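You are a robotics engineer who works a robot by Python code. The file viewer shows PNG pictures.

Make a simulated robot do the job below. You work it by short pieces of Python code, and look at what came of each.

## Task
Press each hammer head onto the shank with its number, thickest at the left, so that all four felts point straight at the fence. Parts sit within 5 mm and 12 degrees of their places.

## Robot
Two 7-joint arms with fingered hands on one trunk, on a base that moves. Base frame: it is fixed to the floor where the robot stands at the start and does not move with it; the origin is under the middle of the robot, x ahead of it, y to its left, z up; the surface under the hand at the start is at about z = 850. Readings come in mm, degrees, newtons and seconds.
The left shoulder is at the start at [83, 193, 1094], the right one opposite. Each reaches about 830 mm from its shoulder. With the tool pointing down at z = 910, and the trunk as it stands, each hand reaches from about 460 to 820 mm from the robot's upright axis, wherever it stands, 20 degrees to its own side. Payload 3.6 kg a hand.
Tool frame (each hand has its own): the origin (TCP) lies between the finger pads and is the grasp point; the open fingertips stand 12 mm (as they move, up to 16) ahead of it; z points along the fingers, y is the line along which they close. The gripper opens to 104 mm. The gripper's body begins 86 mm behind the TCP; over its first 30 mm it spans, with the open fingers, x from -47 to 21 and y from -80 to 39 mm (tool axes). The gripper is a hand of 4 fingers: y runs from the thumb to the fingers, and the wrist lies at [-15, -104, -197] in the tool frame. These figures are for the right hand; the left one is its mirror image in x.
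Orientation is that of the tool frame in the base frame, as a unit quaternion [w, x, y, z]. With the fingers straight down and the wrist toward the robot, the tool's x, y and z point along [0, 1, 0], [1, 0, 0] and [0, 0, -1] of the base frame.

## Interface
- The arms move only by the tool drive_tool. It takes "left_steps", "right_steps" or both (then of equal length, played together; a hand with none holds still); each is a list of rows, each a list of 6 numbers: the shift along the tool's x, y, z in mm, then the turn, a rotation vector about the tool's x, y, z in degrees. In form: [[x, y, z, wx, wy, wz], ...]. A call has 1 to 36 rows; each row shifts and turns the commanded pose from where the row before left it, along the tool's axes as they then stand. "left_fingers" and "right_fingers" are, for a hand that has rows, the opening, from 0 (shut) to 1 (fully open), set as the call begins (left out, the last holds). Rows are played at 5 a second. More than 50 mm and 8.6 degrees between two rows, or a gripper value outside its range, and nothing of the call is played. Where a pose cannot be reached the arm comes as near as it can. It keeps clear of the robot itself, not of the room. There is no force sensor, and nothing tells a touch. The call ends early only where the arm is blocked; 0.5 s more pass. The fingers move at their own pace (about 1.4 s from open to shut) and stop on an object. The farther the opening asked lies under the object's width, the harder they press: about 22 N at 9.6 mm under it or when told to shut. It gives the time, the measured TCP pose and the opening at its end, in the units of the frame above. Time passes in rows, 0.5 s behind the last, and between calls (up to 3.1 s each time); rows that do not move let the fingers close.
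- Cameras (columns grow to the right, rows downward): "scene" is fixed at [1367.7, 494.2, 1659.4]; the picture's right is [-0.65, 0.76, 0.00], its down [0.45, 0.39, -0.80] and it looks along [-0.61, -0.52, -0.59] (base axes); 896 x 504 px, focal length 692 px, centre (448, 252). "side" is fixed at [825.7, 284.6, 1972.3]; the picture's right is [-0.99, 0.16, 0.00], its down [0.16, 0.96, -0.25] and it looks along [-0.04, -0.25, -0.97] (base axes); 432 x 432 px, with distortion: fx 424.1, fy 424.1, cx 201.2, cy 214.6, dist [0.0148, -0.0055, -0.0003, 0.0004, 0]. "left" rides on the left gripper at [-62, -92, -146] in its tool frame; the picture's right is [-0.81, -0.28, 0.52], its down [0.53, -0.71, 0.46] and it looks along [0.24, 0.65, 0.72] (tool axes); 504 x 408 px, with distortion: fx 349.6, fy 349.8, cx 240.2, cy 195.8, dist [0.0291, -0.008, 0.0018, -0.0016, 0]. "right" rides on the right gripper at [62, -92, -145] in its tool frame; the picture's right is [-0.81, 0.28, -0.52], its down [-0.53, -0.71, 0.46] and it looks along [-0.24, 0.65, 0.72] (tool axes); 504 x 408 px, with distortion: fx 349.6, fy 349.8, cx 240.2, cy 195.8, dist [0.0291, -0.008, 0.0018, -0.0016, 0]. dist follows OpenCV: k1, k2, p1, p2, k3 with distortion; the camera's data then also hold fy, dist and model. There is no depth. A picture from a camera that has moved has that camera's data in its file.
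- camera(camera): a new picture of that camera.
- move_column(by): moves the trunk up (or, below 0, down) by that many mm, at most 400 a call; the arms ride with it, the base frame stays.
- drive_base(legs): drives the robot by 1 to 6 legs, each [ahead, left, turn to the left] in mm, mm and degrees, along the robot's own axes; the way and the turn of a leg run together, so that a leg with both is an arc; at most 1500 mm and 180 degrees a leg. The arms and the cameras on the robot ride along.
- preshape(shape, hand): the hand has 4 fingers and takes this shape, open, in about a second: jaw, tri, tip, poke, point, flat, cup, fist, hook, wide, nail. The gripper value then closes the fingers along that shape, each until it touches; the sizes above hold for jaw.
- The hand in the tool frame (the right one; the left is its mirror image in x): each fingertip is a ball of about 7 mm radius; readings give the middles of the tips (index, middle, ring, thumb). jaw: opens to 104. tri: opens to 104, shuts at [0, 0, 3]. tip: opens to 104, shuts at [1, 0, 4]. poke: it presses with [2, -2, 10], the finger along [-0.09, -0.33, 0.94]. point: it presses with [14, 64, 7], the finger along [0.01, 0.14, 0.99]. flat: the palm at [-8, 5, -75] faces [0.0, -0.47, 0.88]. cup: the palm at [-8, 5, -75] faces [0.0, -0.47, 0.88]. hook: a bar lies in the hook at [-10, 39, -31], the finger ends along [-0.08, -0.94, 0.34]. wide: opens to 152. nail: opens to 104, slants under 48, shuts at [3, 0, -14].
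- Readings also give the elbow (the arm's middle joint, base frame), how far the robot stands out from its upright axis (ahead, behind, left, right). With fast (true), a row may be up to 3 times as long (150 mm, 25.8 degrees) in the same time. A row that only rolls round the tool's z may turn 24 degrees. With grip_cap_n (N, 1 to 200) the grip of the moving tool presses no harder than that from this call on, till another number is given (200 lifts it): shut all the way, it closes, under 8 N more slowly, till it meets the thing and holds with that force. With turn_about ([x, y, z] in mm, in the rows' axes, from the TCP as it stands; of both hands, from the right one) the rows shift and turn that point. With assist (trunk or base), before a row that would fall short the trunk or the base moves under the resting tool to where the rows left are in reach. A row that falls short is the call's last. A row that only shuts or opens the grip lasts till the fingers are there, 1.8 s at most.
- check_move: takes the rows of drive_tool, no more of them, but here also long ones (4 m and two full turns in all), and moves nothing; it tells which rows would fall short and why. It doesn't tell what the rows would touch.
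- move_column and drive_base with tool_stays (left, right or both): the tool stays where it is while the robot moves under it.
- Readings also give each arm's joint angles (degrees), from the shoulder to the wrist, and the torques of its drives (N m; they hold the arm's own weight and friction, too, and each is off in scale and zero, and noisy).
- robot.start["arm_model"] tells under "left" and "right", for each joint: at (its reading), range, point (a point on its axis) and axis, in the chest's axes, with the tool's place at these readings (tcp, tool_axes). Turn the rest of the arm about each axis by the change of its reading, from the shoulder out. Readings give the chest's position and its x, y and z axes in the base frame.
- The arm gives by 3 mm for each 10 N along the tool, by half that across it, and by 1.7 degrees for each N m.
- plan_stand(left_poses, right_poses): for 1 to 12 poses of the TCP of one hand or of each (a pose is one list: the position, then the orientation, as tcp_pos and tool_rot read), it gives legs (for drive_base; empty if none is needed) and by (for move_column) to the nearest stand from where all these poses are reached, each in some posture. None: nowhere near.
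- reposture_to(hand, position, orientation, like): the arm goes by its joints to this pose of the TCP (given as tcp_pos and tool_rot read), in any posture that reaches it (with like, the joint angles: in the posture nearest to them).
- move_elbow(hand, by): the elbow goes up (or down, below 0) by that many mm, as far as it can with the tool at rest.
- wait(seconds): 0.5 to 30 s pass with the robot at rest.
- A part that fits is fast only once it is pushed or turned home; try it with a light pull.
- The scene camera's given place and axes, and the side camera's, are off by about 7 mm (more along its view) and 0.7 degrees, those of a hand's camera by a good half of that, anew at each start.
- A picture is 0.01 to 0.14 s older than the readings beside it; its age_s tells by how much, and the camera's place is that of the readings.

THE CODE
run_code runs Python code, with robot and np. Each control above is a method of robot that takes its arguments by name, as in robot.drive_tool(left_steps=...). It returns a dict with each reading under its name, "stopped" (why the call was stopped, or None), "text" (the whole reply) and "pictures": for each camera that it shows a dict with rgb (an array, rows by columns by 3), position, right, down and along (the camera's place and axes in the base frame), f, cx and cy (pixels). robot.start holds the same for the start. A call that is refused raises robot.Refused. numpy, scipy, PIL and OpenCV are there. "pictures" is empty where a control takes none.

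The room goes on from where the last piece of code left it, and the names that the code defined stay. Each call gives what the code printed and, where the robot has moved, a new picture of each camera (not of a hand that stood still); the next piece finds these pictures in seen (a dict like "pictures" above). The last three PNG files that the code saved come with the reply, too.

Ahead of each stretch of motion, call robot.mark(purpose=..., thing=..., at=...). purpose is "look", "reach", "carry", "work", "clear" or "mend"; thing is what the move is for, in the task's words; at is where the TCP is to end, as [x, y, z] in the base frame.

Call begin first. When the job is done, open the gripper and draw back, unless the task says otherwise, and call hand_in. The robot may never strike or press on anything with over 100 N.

Request:
begin()

```text
The code runs in /workdir/runs/start0.
time: 0.0
left_tcp_pos: [515.0, 175.1, 1117.2]
left_tool_rot: [0.0, 0.707, 0.707, 0.0]
left_finger_gap: 103.4
left_shape: jaw
left_fingertips: [[-6.5, 57.5, 3.3], [11.3, 58.6, 4.0], [28.1, 59.8, -0.6], [0.0, -59.3, 2.1]]
left_joint angles: [3.3, 134.2, 55.5, 109.4, 100.2, -68.8, 56.8]
left_joint torques: [10.72, 4.98, 6.03, -3.65, -0.57, 0.28, 0.15]
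left_elbow: [212.8, 400.0, 1290.2]
right_tcp_pos: [387.2, -162.0, 1150.1]
right_tool_rot: [0.0, 0.707, 0.707, 0.0]
right_finger_gap: 103.5
right_shape: jaw
right_fingertips: [[5.9, 58.7, 2.8], [-11.0, 59.9, 3.7], [-28.4, 58.5, 0.2], [0.3, -58.8, 2.3]]
right_joint angles: [34.5, 134.8, 42.0, 126.6, -62.1, 67.8, -120.0]
right_joint torques: [5.53, 4.72, 3.86, -5.37, -0.53, -0.4, 0.05]
right_elbow: [100.0, -402.9, 1326.8]
trunk travel left (down, up): [-325.0, 211.0]
robot x, y, heading: [1.9, 2.7, -0.0]
stands out: [591.0, 279.0, 476.0, 476.0]
chest position: [66.3, 0.9, 1105.6]
chest axes: [[0.8388, 0.0, -0.5444], [0.0, 1.0, 0.0], [0.5444, 0.0, 0.8388]]
at 0 s; pictures: scene, right, left, side
```

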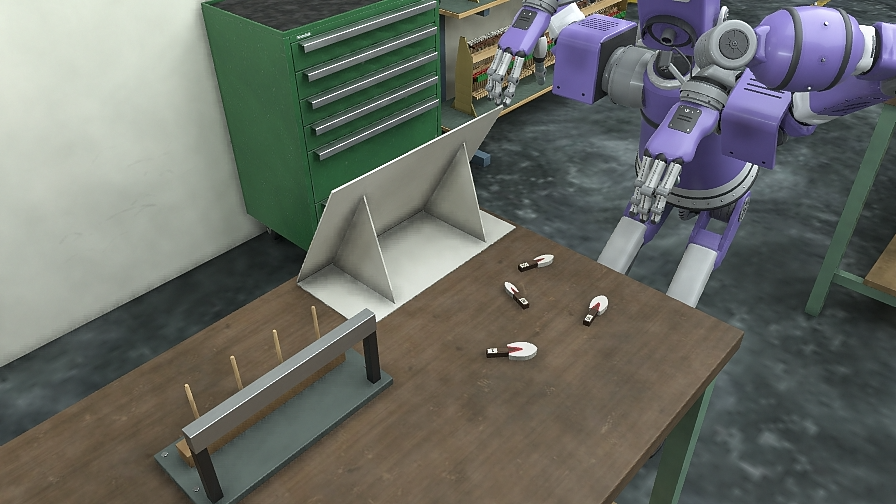

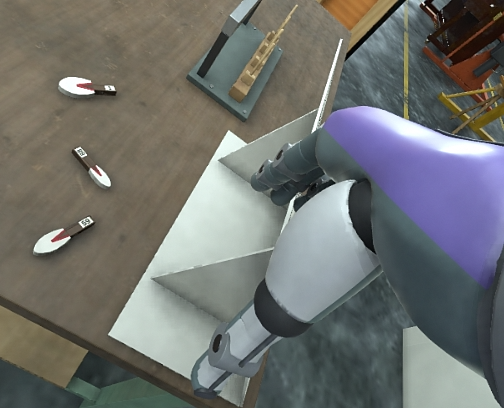

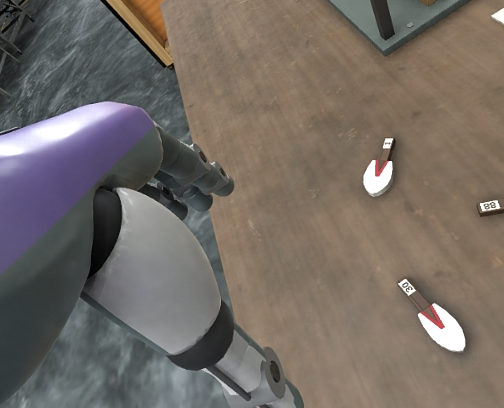

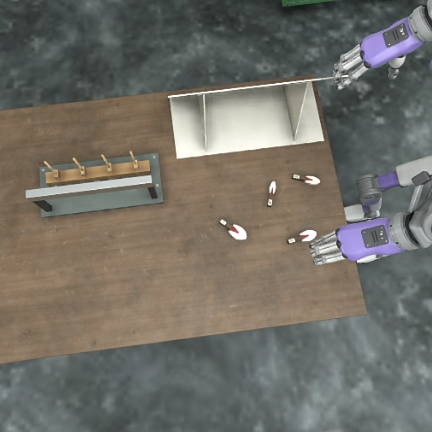

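```python
import cv2, numpy as np
from PIL import Image
P=robot.start['pictures']
for k,v in P.items():
    print(k,{a:(b if a!='rgb' else b.shape) for a,b in v.items()})
print([k for k in robot.start.keys()])
print(robot.start['arm_model'])
def crop(pic,x0,y0,x1,y1,s,name,grid=True):
    im=pic['rgb'][y0:y1,x0:x1]
    im=cv2.resize(np.ascontiguousarray(im),None,fx=s,fy=s,interpolation=cv2.INTER_CUBIC)
    if grid:
        st=10 if (x1-x0)<200 else 20 if (x1-x0)<400 else 50
        for x in range((x0//st+1)*st,x1,st):
            X=int((x-x0+0.5)*s); cv2.line(im,(X,0),(X,8),(255,255,0),1); cv2.putText(im,str(x),(X-10,20),cv2.FONT_HERSHEY_SIMPLEX,0.35,(255,255,0),1)
        for y in range((y0//st+1)*st,y1,st):
            Y=int((y-y0+0.5)*s); cv2.line(im,(0,Y),(8,Y),(255,255,0),1); cv2.putText(im,str(y),(10,Y+4),cv2.FONT_HERSHEY_SIMPLEX,0.35,(255,255,0),1)
    Image.fromarray(im).save(name)
crop(P['scene'],140,280,420,504,4,'a.png')
crop(P['scene'],470,240,630,375,7,'b.png')
crop(P['side'],15,130,180,230,7,'c.png')
```

```text
scene {'position': array([1367.7,  494.2, 1659.4]), 'right': array([-0.6522,  0.7581,  0.    ]), 'down': array([ 0.4507,  0.3878, -0.804 ]), 'along': array([-0.6095, -0.5244, -0.5946]), 'f': 692.4, 'cx': 448.0, 'cy': 252.0, 'age_s': 0.022, 'rgb': (504, 896, 3)}
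right {'position': array([ 294.5, -101.6, 1294.1]), 'right': array([ 0.2743, -0.8117,  0.5156]), 'down': array([-0.7127, -0.5315, -0.4578]), 'along': array([ 0.6457, -0.2419, -0.7244]), 'f': 349.6, 'cx': 240.2, 'cy': 195.8, 'fy': 349.8, 'dist': array([ 0.0291, -0.008 ,  0.0018, -0.0016,  0.    ]), 'model': 'radial', 'age_s': 0.046, 'rgb': (408, 504, 3)}
left {'position': array([ 422.6,  111.9, 1264.4]), 'right': array([-0.2758, -0.8107, -0.5164]), 'down': array([-0.7131,  0.5329, -0.4555]), 'along': array([ 0.6446,  0.2426, -0.725 ]), 'f': 349.6, 'cx': 240.2, 'cy': 195.8, 'fy': 349.8, 'dist': array([ 0.0291, -0.008 ,  0.0018, -0.0016,  0.    ]), 'model': 'radial', 'age_s': 0.022, 'rgb': (408, 504, 3)}
side {'position': array([ 825.7,  284.6, 1972.3]), 'right': array([-0.9866,  0.1634,  0.    ]), 'down': array([ 0.1582,  0.9553, -0.2499]), 'along': array([-0.0408, -0.2466, -0.9683]), 'f': 424.1, 'cx': 201.2, 'cy': 214.6, 'fy': 424.1, 'dist': array([ 0.0148, -0.0055, -0.0003,  0.0004,  0.    ]), 'model': 'radial', 'age_s': 0.021, 'rgb': (432, 432, 3)}
['stopped', 'text', 'time', 'left_tcp_pos', 'left_tool_rot', 'left_finger_gap', 'left_shape', 'left_fingertips', 'left_joint angles', 'left_joint torques', 'left_elbow', 'right_tcp_pos', 'right_tool_rot', 'right_finger_gap', 'right_shape', 'right_fingertips', 'right_joint angles', 'right_joint torques', 'right_elbow', 'trunk travel left (down, up)', 'robot x, y, heading', 'stands out', 'chest position', 'chest axes', 'pictures', 'arm_model']
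{'left': {'at': [3.35, 134.18, 55.5, 109.38, 100.22, -68.84, 56.81], 'range': [[-66.0, 170.0], [-23.0, 147.0], [-147.0, 147.0], [2.0, 144.0], [-164.0, 164.0], [-115.0, 115.0], [-172.0, 172.0]], 'point': [[20.0, 124.6, 0.0], [20.0, 192.6, 0.0], [16.2, 259.7, 65.1], [22.8, 399.6, 235.2], [74.2, 341.9, 293.3], [174.9, 189.2, 363.2], [226.6, 189.2, 344.4]], 'axis': [[0.0, -1.0, 0.0], [0.9983, 0.0, 0.0584], [0.0407, -0.7171, -0.6957], [0.8464, 0.3947, -0.3574], [-0.5143, 0.7798, -0.357], [-0.2858, -0.5483, -0.7859], [-0.9397, -0.0003, 0.3419]], 'slides': [False, False, False, False, False, False, False], 'tcp': [370.0, 174.2, 254.7], 'tool_axes': [[-0.0007, 1.0, -0.0009], [0.8386, 0.001, 0.5447], [0.5447, -0.0004, -0.8386]]}, 'right': {'at': [34.47, 134.81, 42.03, 126.56, -62.05, 67.76, -120.03], 'range': [[-66.0, 170.0], [-23.0, 147.0], [-147.0, 147.0], [2.0, 144.0], [-164.0, 164.0], [-115.0, 115.0], [-172.0, 172.0]], 'point': [[20.0, -124.6, 0.0], [20.0, -192.6, 0.0], [-17.3, -259.0, 54.4], [-94.4, -400.2, 204.9], [-50.5, -334.8, 260.9], [50.1, -177.8, 320.9], [101.8, -177.7, 302.1]], 'axis': [[0.0, -1.0, 0.0], [-0.8244, 0.0, -0.566], [-0.3988, -0.7095, 0.581], [-0.8503, 0.5234, 0.0555], [0.5135, 0.8016, 0.3062], [-0.2962, 0.5005, -0.8135], [0.9398, 0.0008, -0.3417]], 'slides': [False, False, False, False, False, False, False], 'tcp': [245.1, -162.6, 212.4], 'tool_axes': [[-0.0007, 1.0, 0.0004], [0.8385, 0.0004, 0.5449], [0.5449, 0.0007, -0.8385]]}}
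at 0 s; pictures: a.png, b.png, c.png
```

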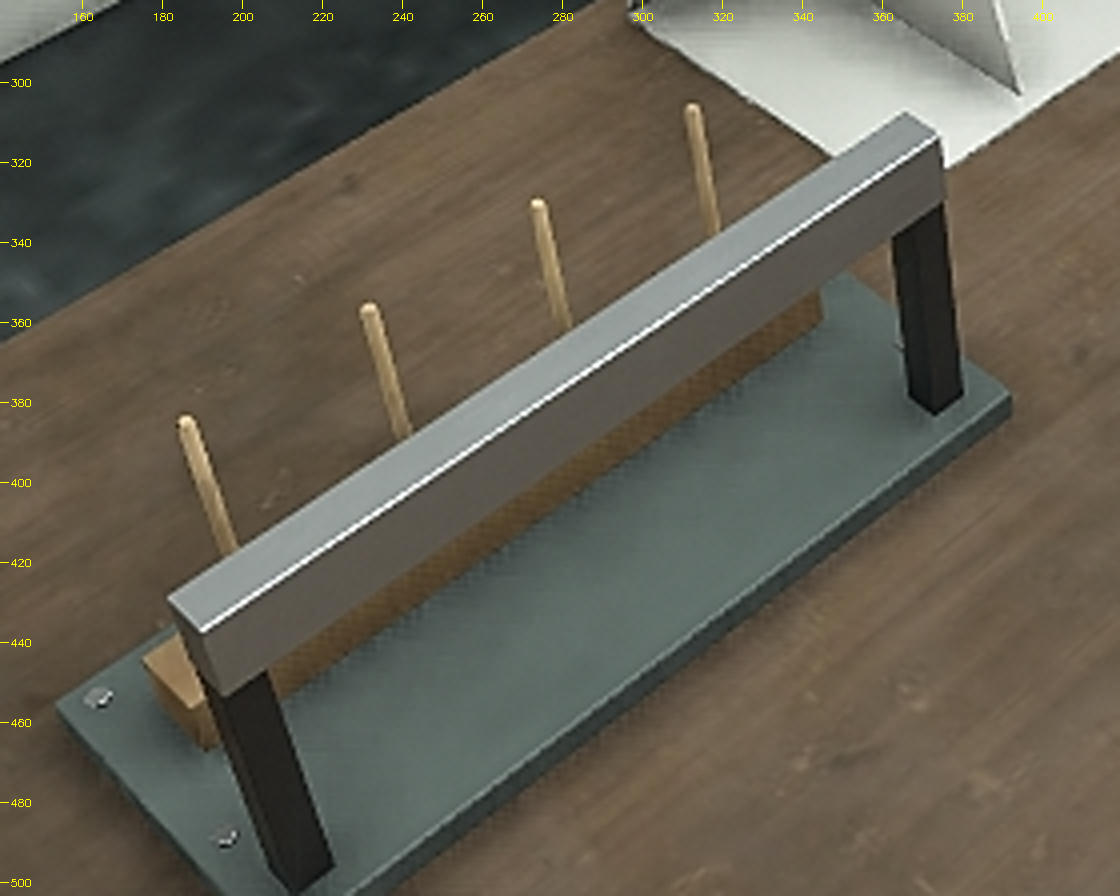

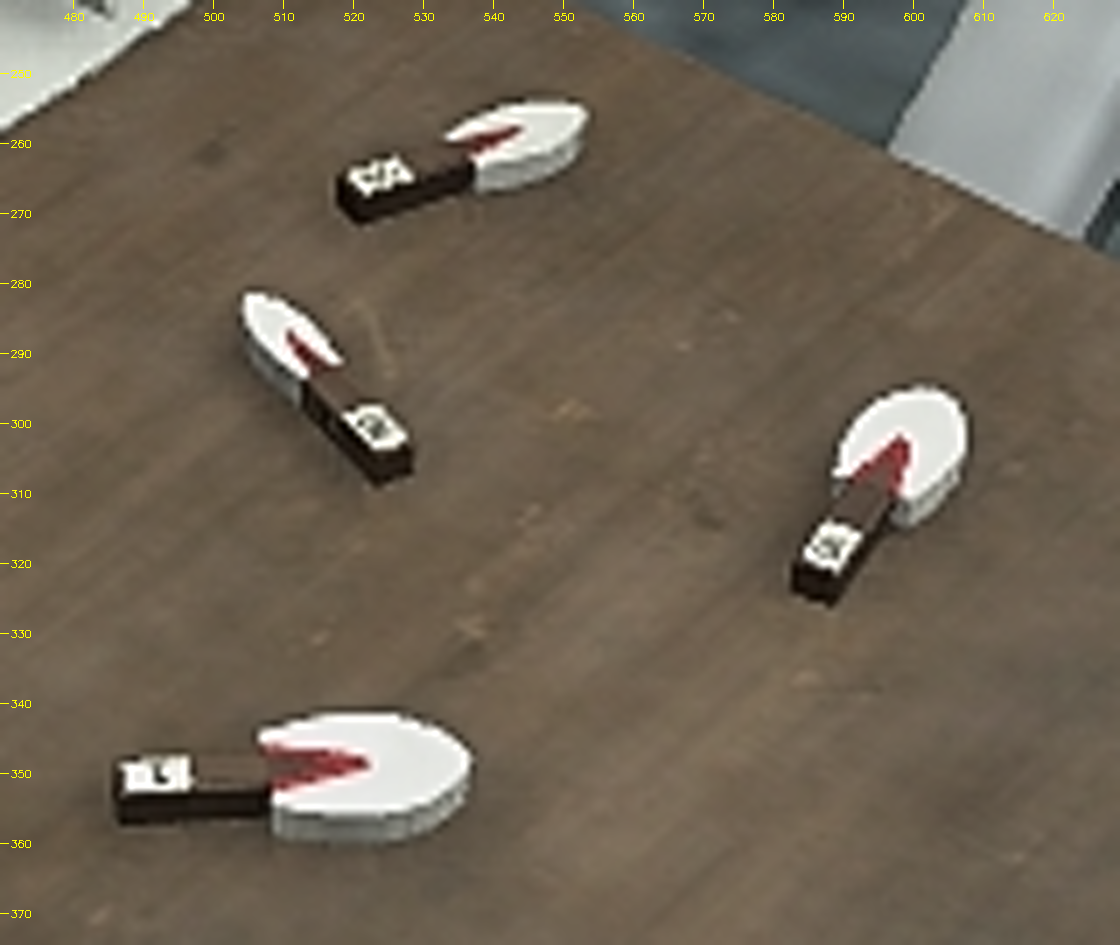

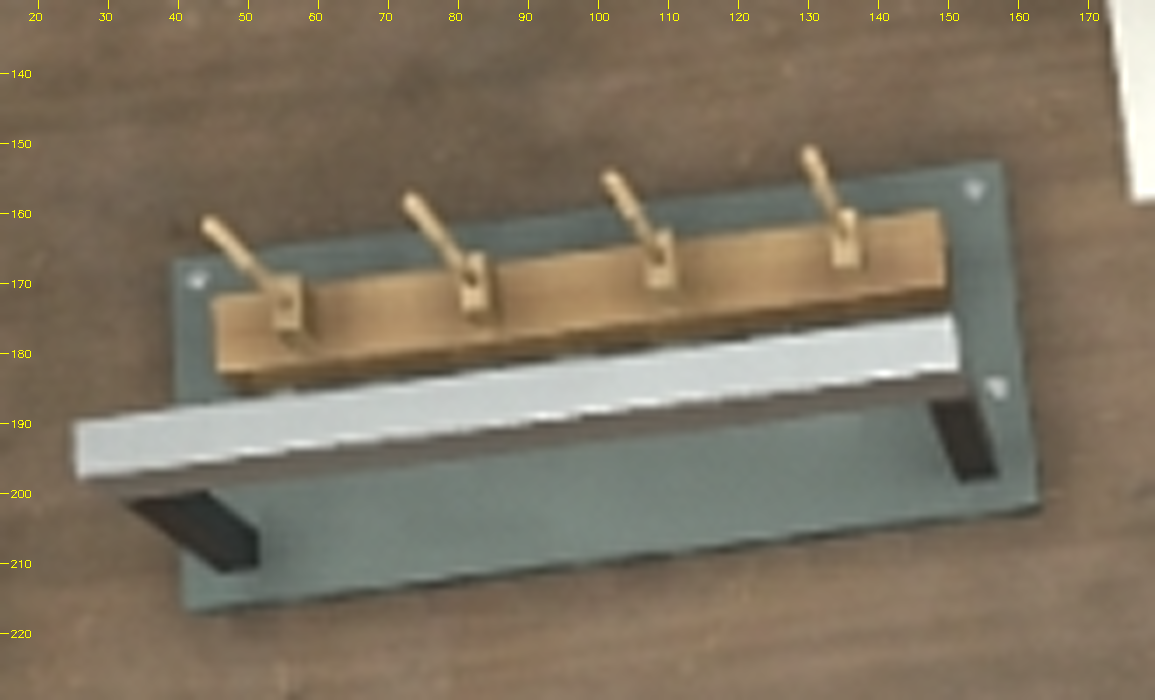

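```python
crop(P['right'],170,0,320,130,7,'a.png')
crop(P['right'],20,60,140,270,5,'b.png')
crop(P['left'],340,120,504,365,5,'c.png')
```

```text
at 0 s; pictures: a.png, b.png, c.png
```

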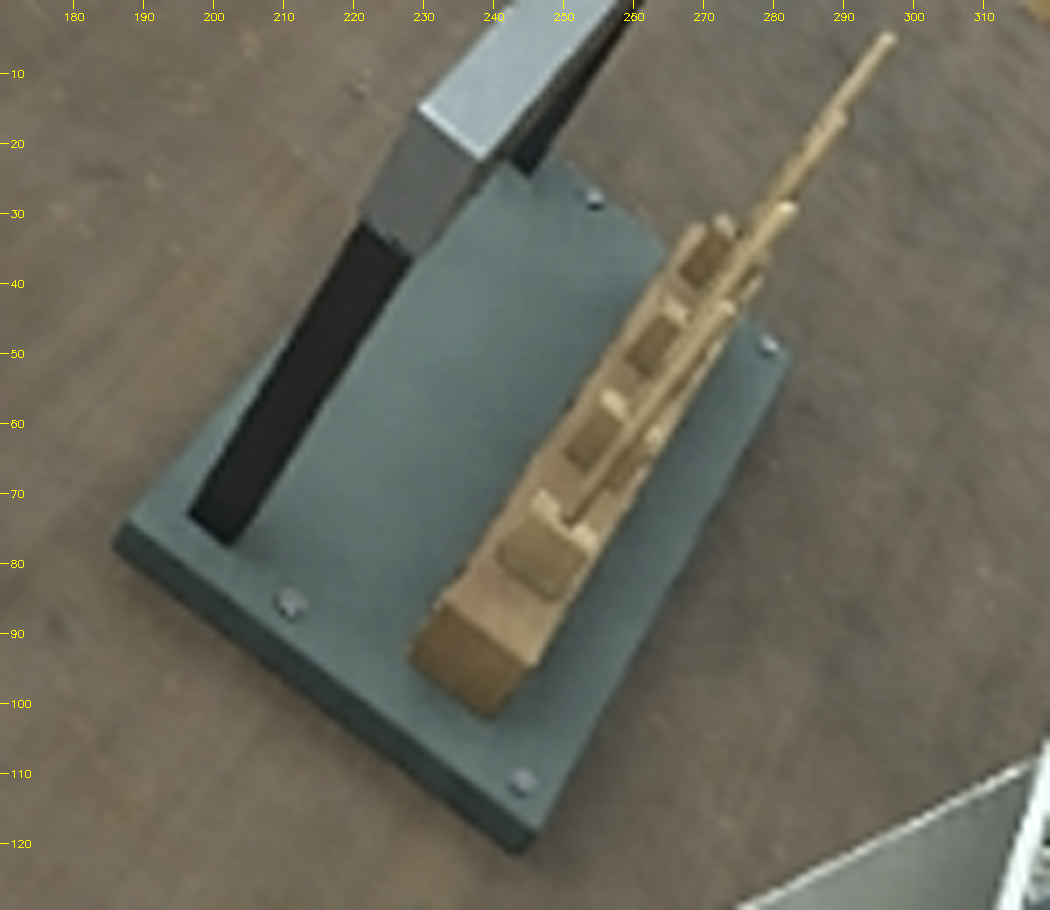

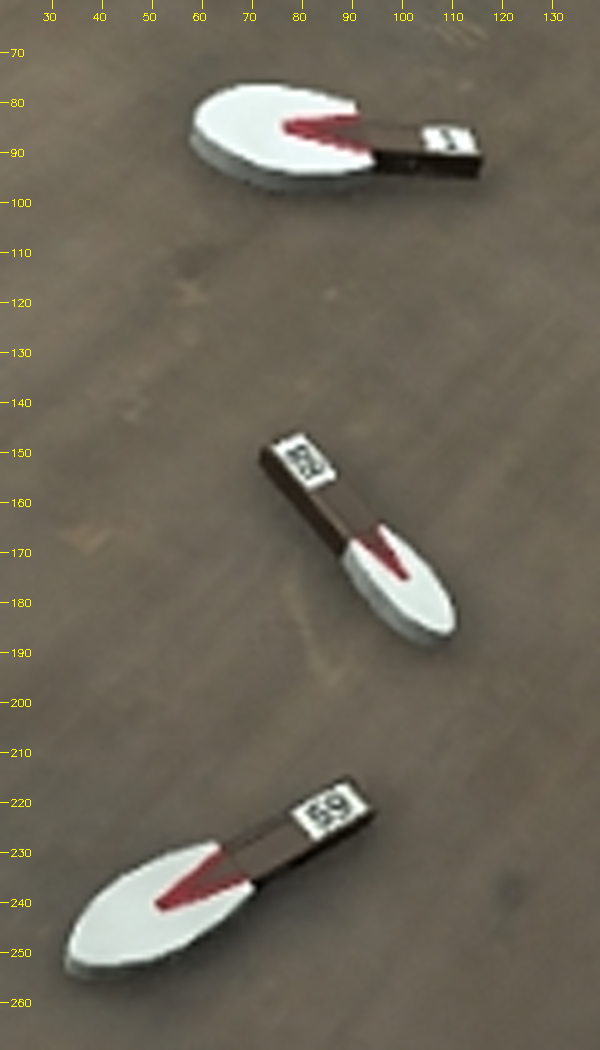

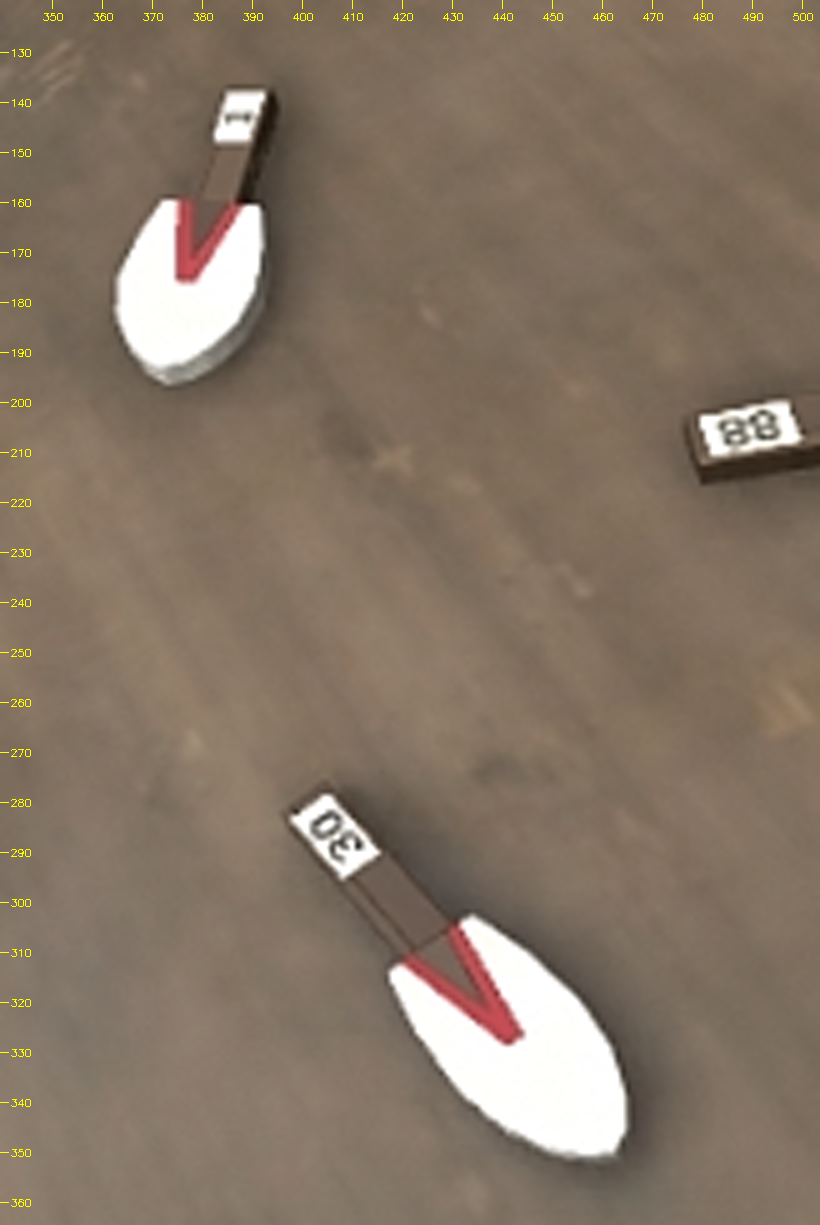

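```python
from scipy.spatial.transform import Rotation as Rot
from scipy.optimize import least_squares
def Kd(p):
    K=np.array([[p['f'],0,p['cx']],[0,p.get('fy',p['f']),p['cy']],[0,0,1.]])
    d=np.array(p.get('dist',np.zeros(5)),float)
    return K,d
def Rc(p): return np.array([p['right'],p['down'],p['along']],float)
def ray(p,uv):
    K,d=Kd(p)
    n=cv2.undistortPoints(np.array([[uv]],float),K,d)[0,0]
    v=Rc(p).T@np.array([n[0],n[1],1.]); return np.array(p['position'],float),v/np.linalg.norm(v)
def onz(p,uv,z):
    o,v=ray(p,uv); return o+v*(z-o[2])/v[2]
def proj(p,X):
    X=np.atleast_2d(np.array(X,float)); K,d=Kd(p)
    c=(X-np.array(p['position']))@Rc(p).T
    x=c[:,0]/c[:,2]; y=c[:,1]/c[:,2]; r2=x*x+y*y
    k=1+d[0]*r2+d[1]*r2*r2+d[4]*r2**3
    xd=x*k+2*d[2]*x*y+d[3]*(r2+2*x*x); yd=y*k+d[2]*(r2+2*y*y)+2*d[3]*x*y
    return np.stack([K[0,0]*xd+K[0,2],K[1,1]*yd+K[1,2]],1).squeeze()
def tri(obs):
    A=np.zeros((3,3));b=np.zeros(3);rs=[]
    for p,uv in obs:
        o,v=ray(p,uv);M=np.eye(3)-np.outer(v,v);A+=M;b+=M@o;rs.append((o,M))
    X=np.linalg.solve(A,b);return X,[round(float(np.linalg.norm(M@(X-o))),1) for o,M in rs]
np.set_printoptions(precision=1,suppress=True,linewidth=160)
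S,D,L0,R0=P['scene'],P['side'],P['left'],P['right']
print('shank tips')
for a,b,c in [((312.3,305.5),(130,151),(273.5,43.5)),((273.7,329.7),(101.5,154.5),(282,29.3)),((231.3,355.7),(73,158),(289.5,16)),((185.5,384),(44.3,161.3),(296.3,4.7))]:
    print(tri([(S,a),(D,b),(R0,c)]),tri([(S,a),(D,b)]))
print('fence near',tri([(S,(365.5,307.3)),(D,(150.3,174.5)),(R0,(238,22))]),tri([(S,(374.5,313.7)),(D,(151.3,182.3)),(R0,(229.3,14.5))]))
print('fence far',tri([(S,(181.3,429)),(D,(25.3,190))]),tri([(S,(189.7,437)),(D,(25.8,197.7))]))
print('plate',tri([(S,(392,378.5)),(D,(163,201.5)),(R0,(187.5,74))]),tri([(S,(153.3,455.5)),(D,(39.3,166.7)),(R0,(282.3,50))]))
print('table corner',tri([(S,(743,331)),(D,(367,315))]))
for uv in [(367,315),(313,76),(0,108),(0,362)]: print('table',onz(D,uv,850))
print('screen top',tri([(S,(502,108)),(D,(336,77))]),tri([(S,(332,191)),(D,(168,96))]))
for uv in [(176,158),(324,140)]: print('screen foot',onz(D,uv,853))
print('cabinet',[onz(S,uv,0) for uv in [(270,238),(247,212)]],onz(D,(283,5),900))
print('labels')
print('1',tri([(S,(491.7,350)),(R0,(109,87.3)),(L0,(387.3,142.7))]))
print('88',tri([(S,(523,300.3)),(R0,(80.3,151.3)),(L0,(489.3,205.3))]))
print('30',tri([(S,(588.3,317.3)),(L0,(406.3,286.7))]))
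print('59',tri([(S,(523.7,264.5)),(R0,(85.3,221.7))]))
crop(P['side'],210,160,335,255,8,'a.png')
crop(P['scene'],190,0,560,330,3,'b.png')
```

```text
shank tips
(array([ 923.4, -155.5,  993.4]), [7.4, 8.7, 4.9]) (array([ 928.2, -142.7, 1012.4]), [3.0, 3.0])
(array([ 992.9, -157.9,  992.8]), [8.3, 9.8, 5.5]) (array([ 996.6, -143.6, 1013.7]), [3.8, 3.8])
(array([1062.3, -159.7,  993.5]), [8.6, 10.3, 5.7]) (array([1064.6, -144.7, 1015.1]), [4.2, 4.2])
(array([1131.3, -162.2,  993.7]), [9.2, 11.3, 6.0]) (array([1132. , -146. , 1016.6]), [5.1, 5.1])
fence near (array([ 882.6,  -83.8, 1003.2]), [7.0, 7.8, 4.8]) (array([ 883.3,  -64.7, 1002.8]), [6.8, 7.7, 5.0])
fence far (array([1177.5,  -77.3, 1027.6]), [4.5, 4.5]) (array([1177.7,  -58.6, 1028.5]), [3.9, 3.9])
plate (array([867.9, -54.5, 865.7]), [6.8, 8.5, 5.1]) (array([1186.7, -206.1,  866.8]), [9.2, 11.8, 5.6])
table corner (array([416.4, 322.8, 881.4]), [7.5, 7.5])
table [401.9 331.2 850. ]
table [ 380.7 -367.   850. ]
table [1304.1 -413.1  850. ]
table [1336.8  292.1  850. ]
screen top (array([ 441.7, -184.1, 1134.7]), [6.7, 6.7]) (array([ 816.9, -208.9, 1124.9]), [2.7, 2.7])
screen foot [ 821.8 -174.8  853. ]
screen foot [ 397.5 -159.8  853. ]
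cabinet [array([   73.8, -1592.1,     0. ]), array([   16.9, -1827.3,     0. ])] [ 434.9 -584.7  900. ]
labels
1 (array([713.6,  25.4, 867.7]), [2.2, 3.6, 5.3])
88 (array([580.7,  -7.3, 868.6]), [2.6, 3.7, 6.0])
30 (array([544.3, 106.1, 871. ]), [5.0, 5.0])
59 (array([497.4, -68.5, 871.2]), [0.5, 0.5])
at 0 s; pictures: a.png, b.png
```

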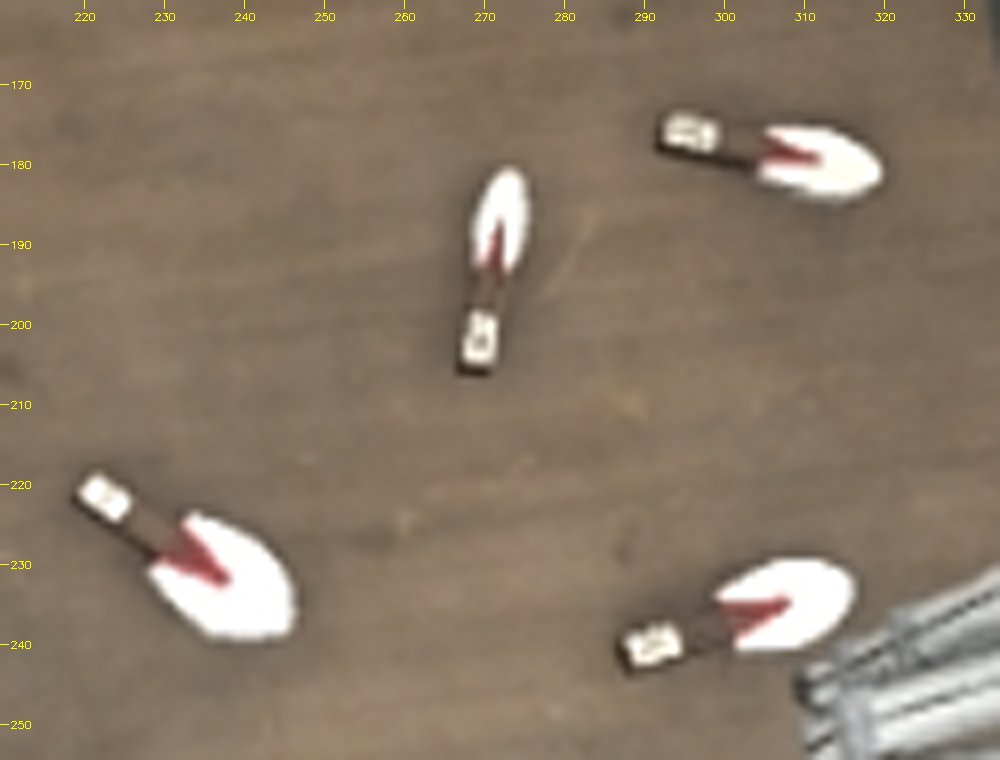

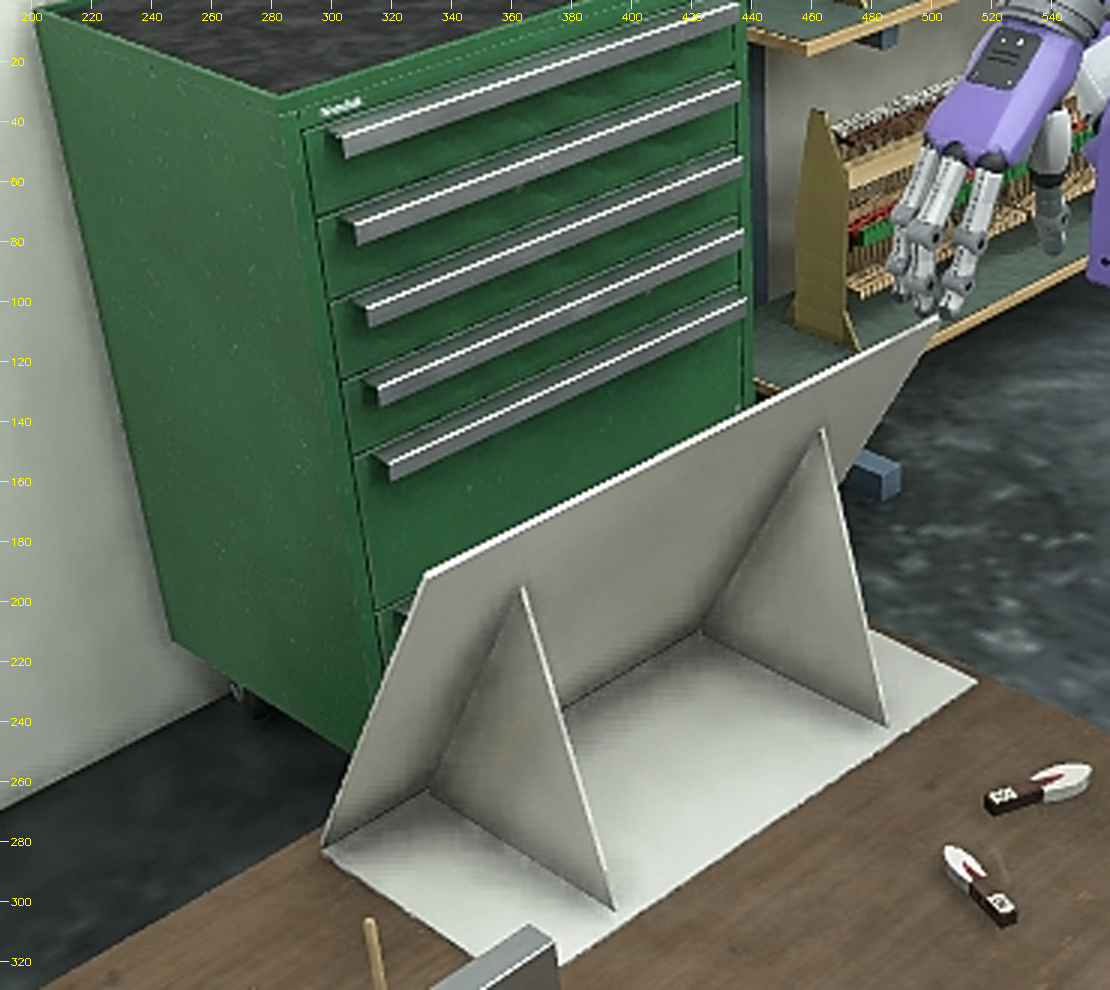

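```python
def tile(items,name,s=12,gamma=0.45,cols=2):
    ims=[]
    for p,(cx,cy),h in items:
        im=p['rgb']; 
        pad=cv2.copyMakeBorder(im,100,100,100,100,cv2.BORDER_CONSTANT)
        c=pad[cy-h+100:cy+h+100,cx-h+100:cx+h+100].astype(float)/255
        c=(c**gamma*255).astype(np.uint8)
        ims.append(cv2.resize(c,(500,500),interpolation=cv2.INTER_CUBIC))
    while len(ims)%cols: ims.append(np.zeros((500,500,3),np.uint8))
    Image.fromarray(np.vstack([np.hstack(ims[i:i+cols]) for i in range(0,len(ims),cols)])).save(name)
tile([(S,(499,352),16),(S,(518,300),16),(S,(591,316),16),(S,(529,265),16)],'a.png')
tile([(R0,(103,89),18),(R0,(83,160),18),(R0,(80,228),20),(L0,(492,207),18),(L0,(386,150),20),(L0,(412,295),22)],'b.png',cols=3)
```

```text
at 0 s; pictures: a.png, b.png
```

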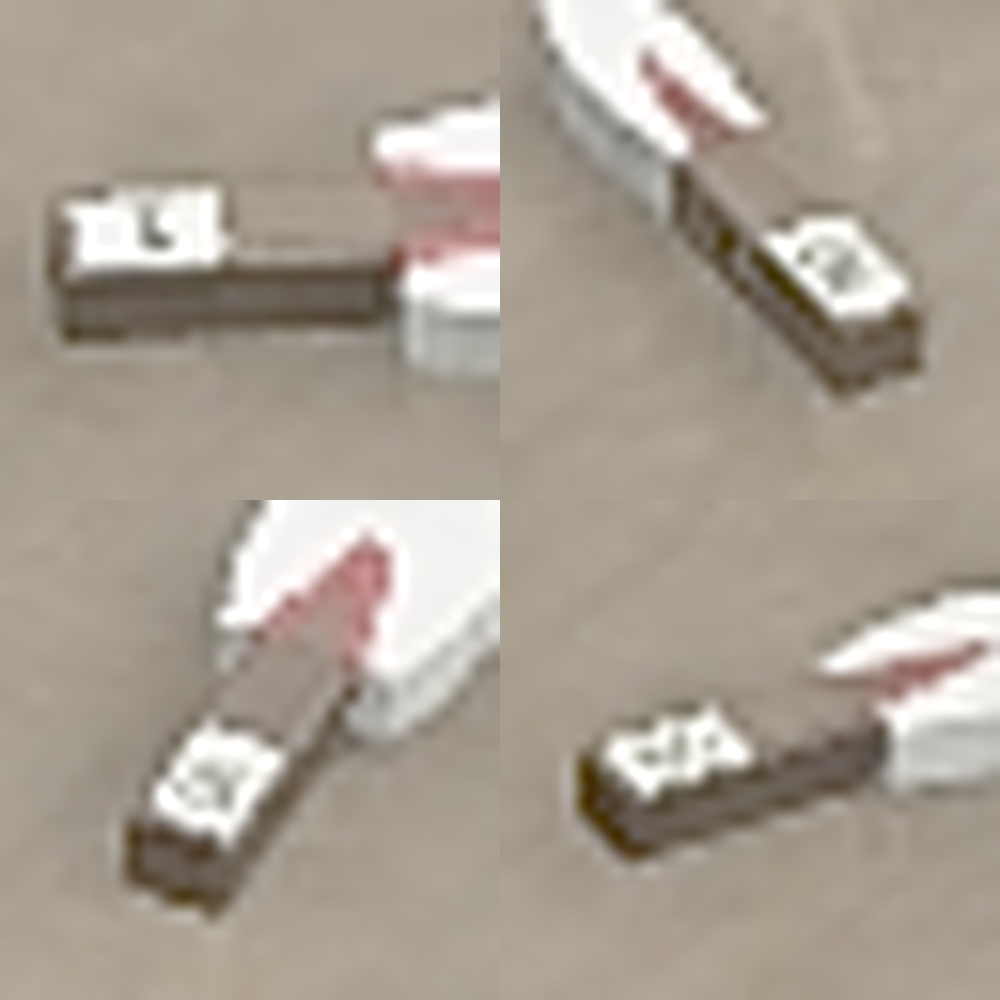

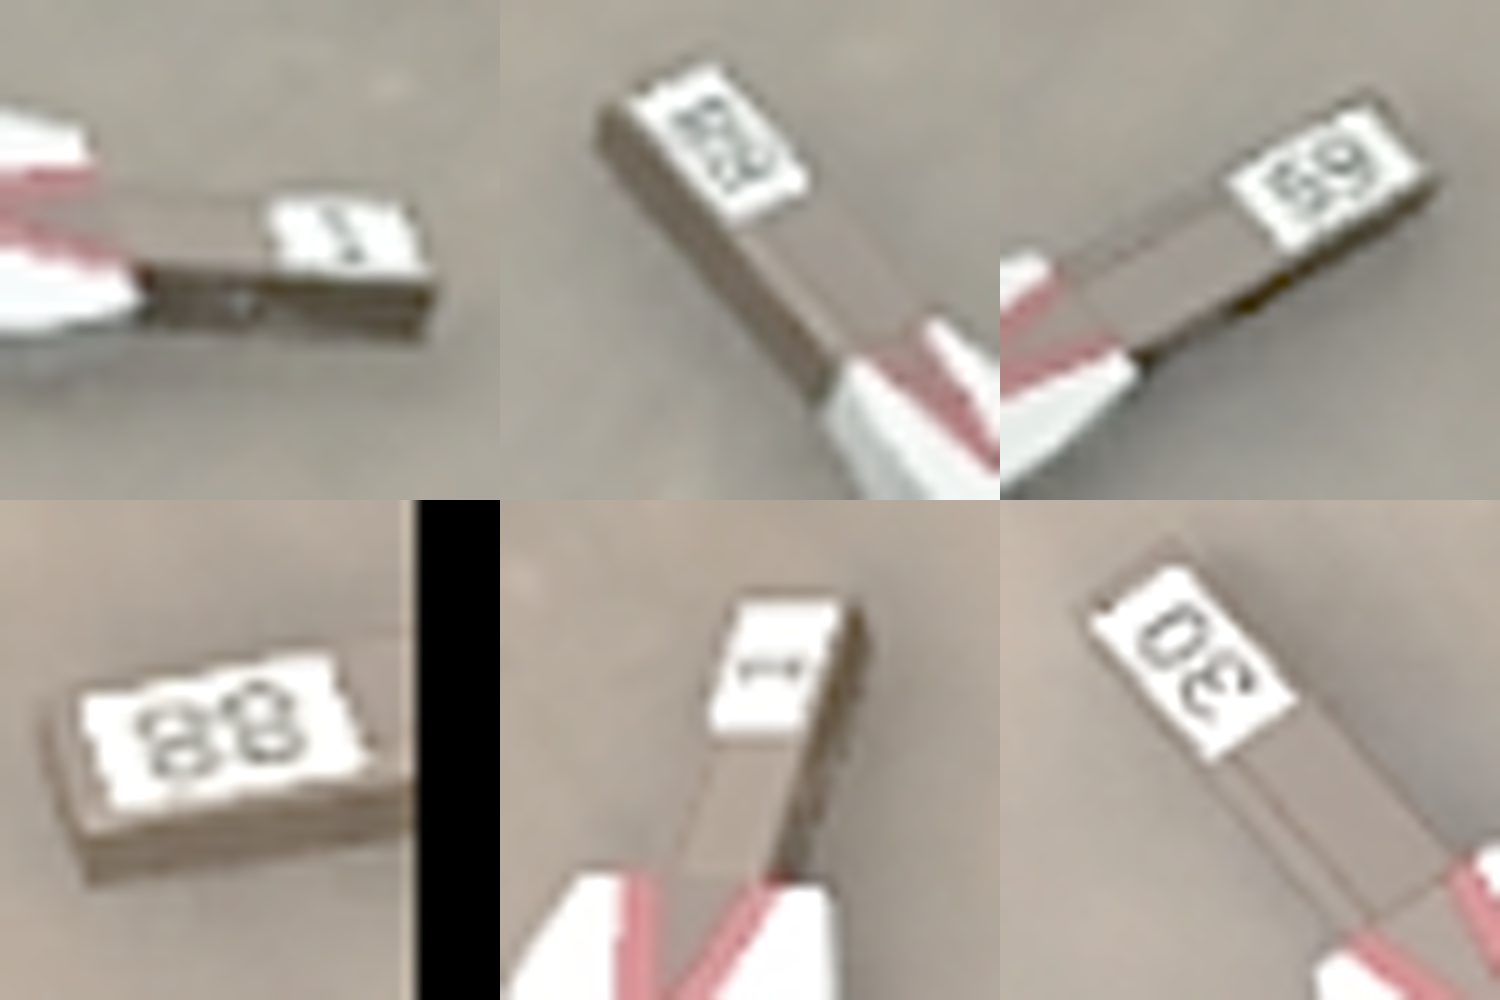

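```python
def quat(Rm):
    q=Rot.from_matrix(Rm).as_quat(); return [q[3],q[0],q[1],q[2]]
def qR(q): return Rot.from_quat([q[1],q[2],q[3],q[0]]).as_matrix()
for d in [650,700,750,800,850,900,950]:
    for lat in [100,300]:
        r=robot.plan_stand(left_poses=[[d,lat,990,0,1,0,0],[d,lat,1060,0,1,0,0]])
        print(d,lat,r['text'][:300].replace('\n',' | '))
print('other table leg',onz(S,(818,316),0),'own table leg',onz(S,(668,500),200))
print('crate',onz(L0,(172,68),0),onz(L0,(105,0),0),'rack',onz(L0,(20,55),0))
print('table far',onz(L0,(162,0),850),onz(R0,(350,35),850),onz(R0,(315,0),850))
crop(P['side'],320,120,432,330,5,'a.png')
crop(P['scene'],560,0,896,330,3,'b.png')
```

```text
650 100 legs: [[150.0, 0.0, 0.0]] | by: 0.0
650 300 legs: [[150.0, 75.0, 0.0]] | by: 0.0
700 100 legs: [[225.0, 0.0, 0.0]] | by: 0.0
700 300 legs: [[225.0, 0.0, 0.0]] | by: 0.0
750 100 legs: [[225.0, 0.0, 0.0]] | by: 0.0
750 300 legs: [[300.0, 0.0, 0.0]] | by: 100.0
800 100 legs: [[300.0, 0.0, 0.0]] | by: 100.0
800 300 legs: [[300.0, 0.0, 0.0]] | by: 100.0
850 100 legs: [[300.0, 0.0, 0.0]] | by: 100.0
850 300 legs: [[525.0, 600.0, 0.0]] | by: 100.0
900 100 legs: [[675.0, 525.0, 0.0], [0.0, 0.0, -30.0]] | by: 100.0
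900 300 legs: [[525.0, 600.0, 0.0], [0.0, 0.0, -15.0]] | by: 0.0
950 100 legs: [[750.0, 525.0, 0.0], [0.0, 0.0, -30.0]] | by: 100.0
950 300 legs: [[675.0, 525.0, 0.0]] | by: 200.0
other table leg [-905.5  287.2    0. ] own table leg [284.1 255.1 200. ]
crate [3061.6  679.     0. ] [5685.5 1291.2    0. ] rack [6644.7 3130.8    0. ]
table far [1700.   257.7  850. ] [1623.1 -418.8  850. ] [1653.9 -248.5  850. ]
at 0 s; pictures: scene, side, a.png, b.png
```

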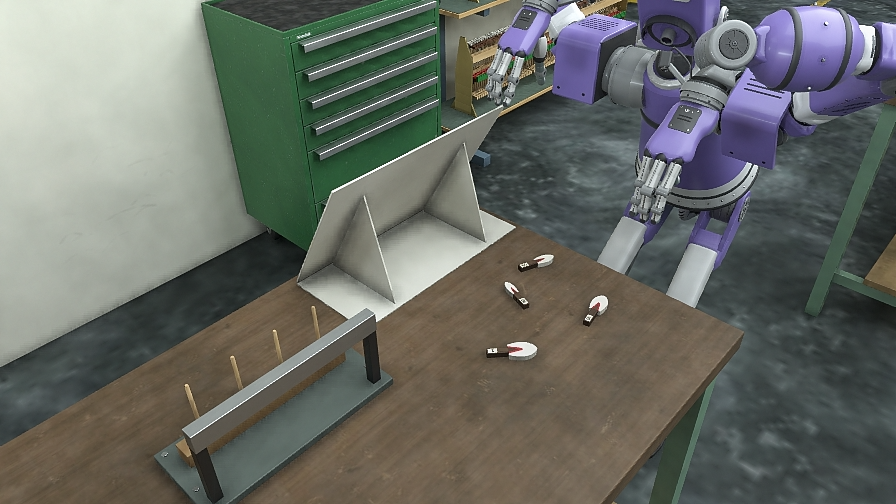

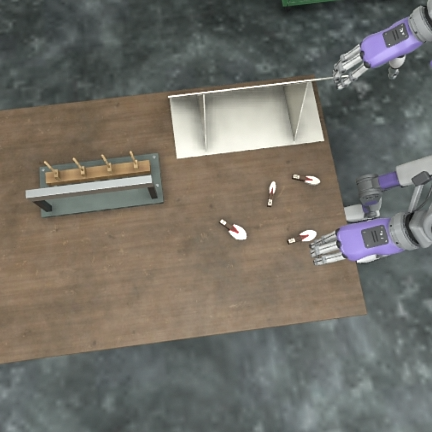

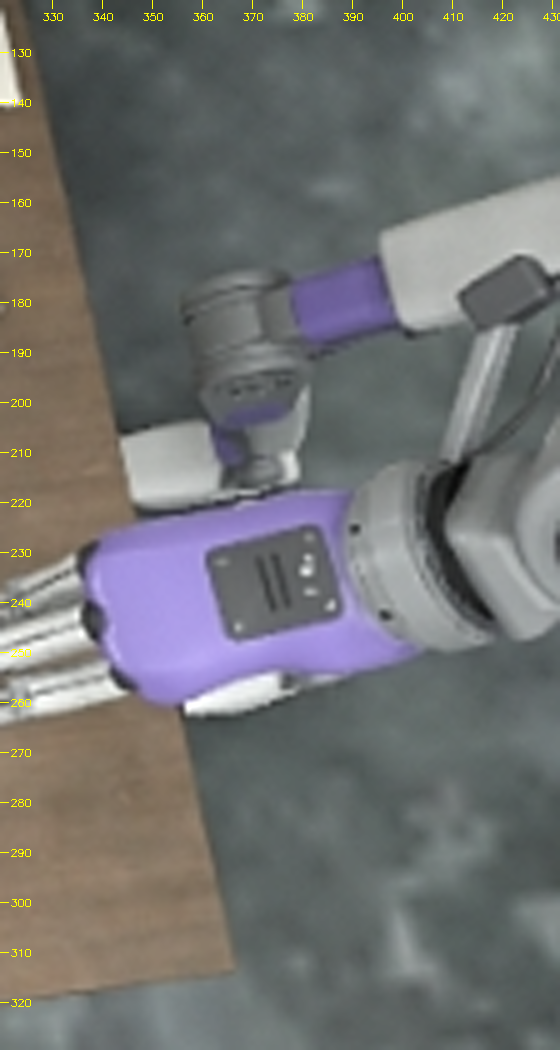

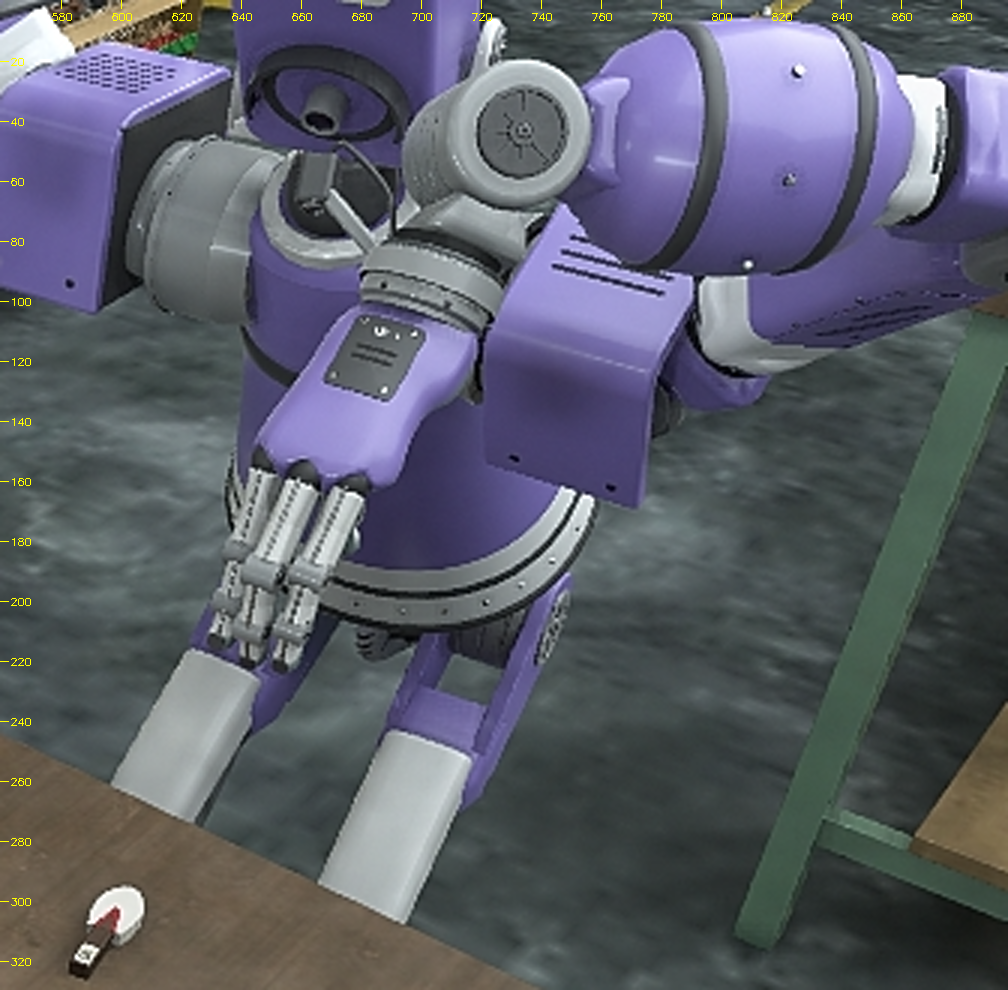

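```python
crop(P['left'],320,0,504,70,6,'a.png')
from scipy import ndimage as ndi
def up(p,cx,cy,h,s=8):
    pad=cv2.copyMakeBorder(p['rgb'],100,100,100,100,cv2.BORDER_REPLICATE)
    x0,y0=int(cx)-h,int(cy)-h
    c=pad[y0+100:y0+2*h+100,x0+100:x0+2*h+100]
    return cv2.resize(c,None,fx=s,fy=s,interpolation=cv2.INTER_CUBIC).astype(float),x0,y0,s
def labelc(p,uv,h=16):
    c,x0,y0,s=up(p,uv[0],uv[1],h)
    g=c.min(2); m=ndi.binary_fill_holes(ndi.binary_closing(g>150,iterations=6))
    lab,n=ndi.label(m); k=lab[int((uv[1]-y0+.5)*s),int((uv[0]-x0+.5)*s)]
    ys,xs=np.nonzero(lab==k); hull=cv2.convexHull(np.stack([xs,ys],1).astype(np.int32)); M=cv2.moments(hull)
    return (M['m10']/M['m00']+.5)/s+x0-.5,(M['m01']/M['m00']+.5)/s+y0-.5
obs={
's1':{'S':(312.5,306),'D':(130.2,151.2),'R':(273.4,43.6)},
's2':{'S':(273.75,330),'D':(101.6,154.8),'R':(282.1,29.2)},
's3':{'S':(231.5,356),'D':(73.2,158.1),'R':(289.5,16.1)},
's4':{'S':(185.75,384.5),'D':(44.5,161.5),'R':(296.4,4.9)},
'f--':{'S':(366,307.5),'D':(150.2,174.4),'R':(238.4,22.4)},
'f-+':{'S':(374.5,313.75),'D':(151.6,182.2),'R':(229.4,14.8)},
'f+-':{'S':(181.5,429),'D':(25.2,189.8)},
'f++':{'S':(189.75,437.5),'D':(25.6,197.8)},
'p-+':{'S':(392.5,378.5),'D':(163.1,201.6),'R':(187.5,73.9)},
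'p--':{'D':(157.5,152.5),'R':(246.4,119.2)},
'p+-':{'S':(153.25,455.5),'D':(39.2,166.6),'R':(282.8,50.1)},
'c-+':{'D':(156.8,184.8),'R':(210.9,85.6)},
'c--':{'D':(153.6,156.5),'R':(244.2,111.1)},
'c+-':{'S':(164,453.75),'D':(42.8,169.4),'R':(279.2,48.8)},
'c++':{'S':(196,488.5),'R':(254.4,27.8)},
'l1':{'S':(491.7,350),'R':(109,87.3),'L':(387.3,142.7),'D':(222.6,221.6)},
'l88':{'S':(523,300.3),'R':(80.3,151.3),'L':(489.3,205.3),'D':(269.5,201.75)},
'l30':{'S':(588.3,317.3),'L':(406.3,286.7),'D':(291,240.1)},
'l59':{'S':(523.7,264.5),'R':(85.3,221.7),'D':(295.9,176)}}
C0={'S':S,'D':D,'R':R0,'L':L0}
for k in ['l1','l88','l30','l59']:
    for c in obs[k]:
        n=labelc(C0[c],obs[k][c]); print(k,c,obs[k][c],np.round(n,2)); obs[k][c]=n
crop(P['right'],95,110,365,408,4,'b.png')
crop(P['side'],160,65,345,170,6,'c.png')
```

```text
l1 S (491.7, 350) [492.1 350.2]
l1 R (109, 87.3) [109.3  87.6]
l1 L (387.3, 142.7) [387.3 142.8]
l1 D (222.6, 221.6) [222.8 221.7]
l88 S (523, 300.3) [523.2 300.5]
l88 R (80.3, 151.3) [ 80.5 151.8]
l88 L (489.3, 205.3) [489.5 205.3]
l88 D (269.5, 201.75) [269.6 201.9]
l30 S (588.3, 317.3) [588.4 317.5]
l30 L (406.3, 286.7) [406.6 286.7]
l30 D (291, 240.1) [291.3 240.2]
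l59 S (523.7, 264.5) [523.8 264.7]
l59 R (85.3, 221.7) [ 85.4 221.7]
l59 D (295.9, 176) [296.  176.2]
at 0 s; pictures: a.png, b.png, c.png
```

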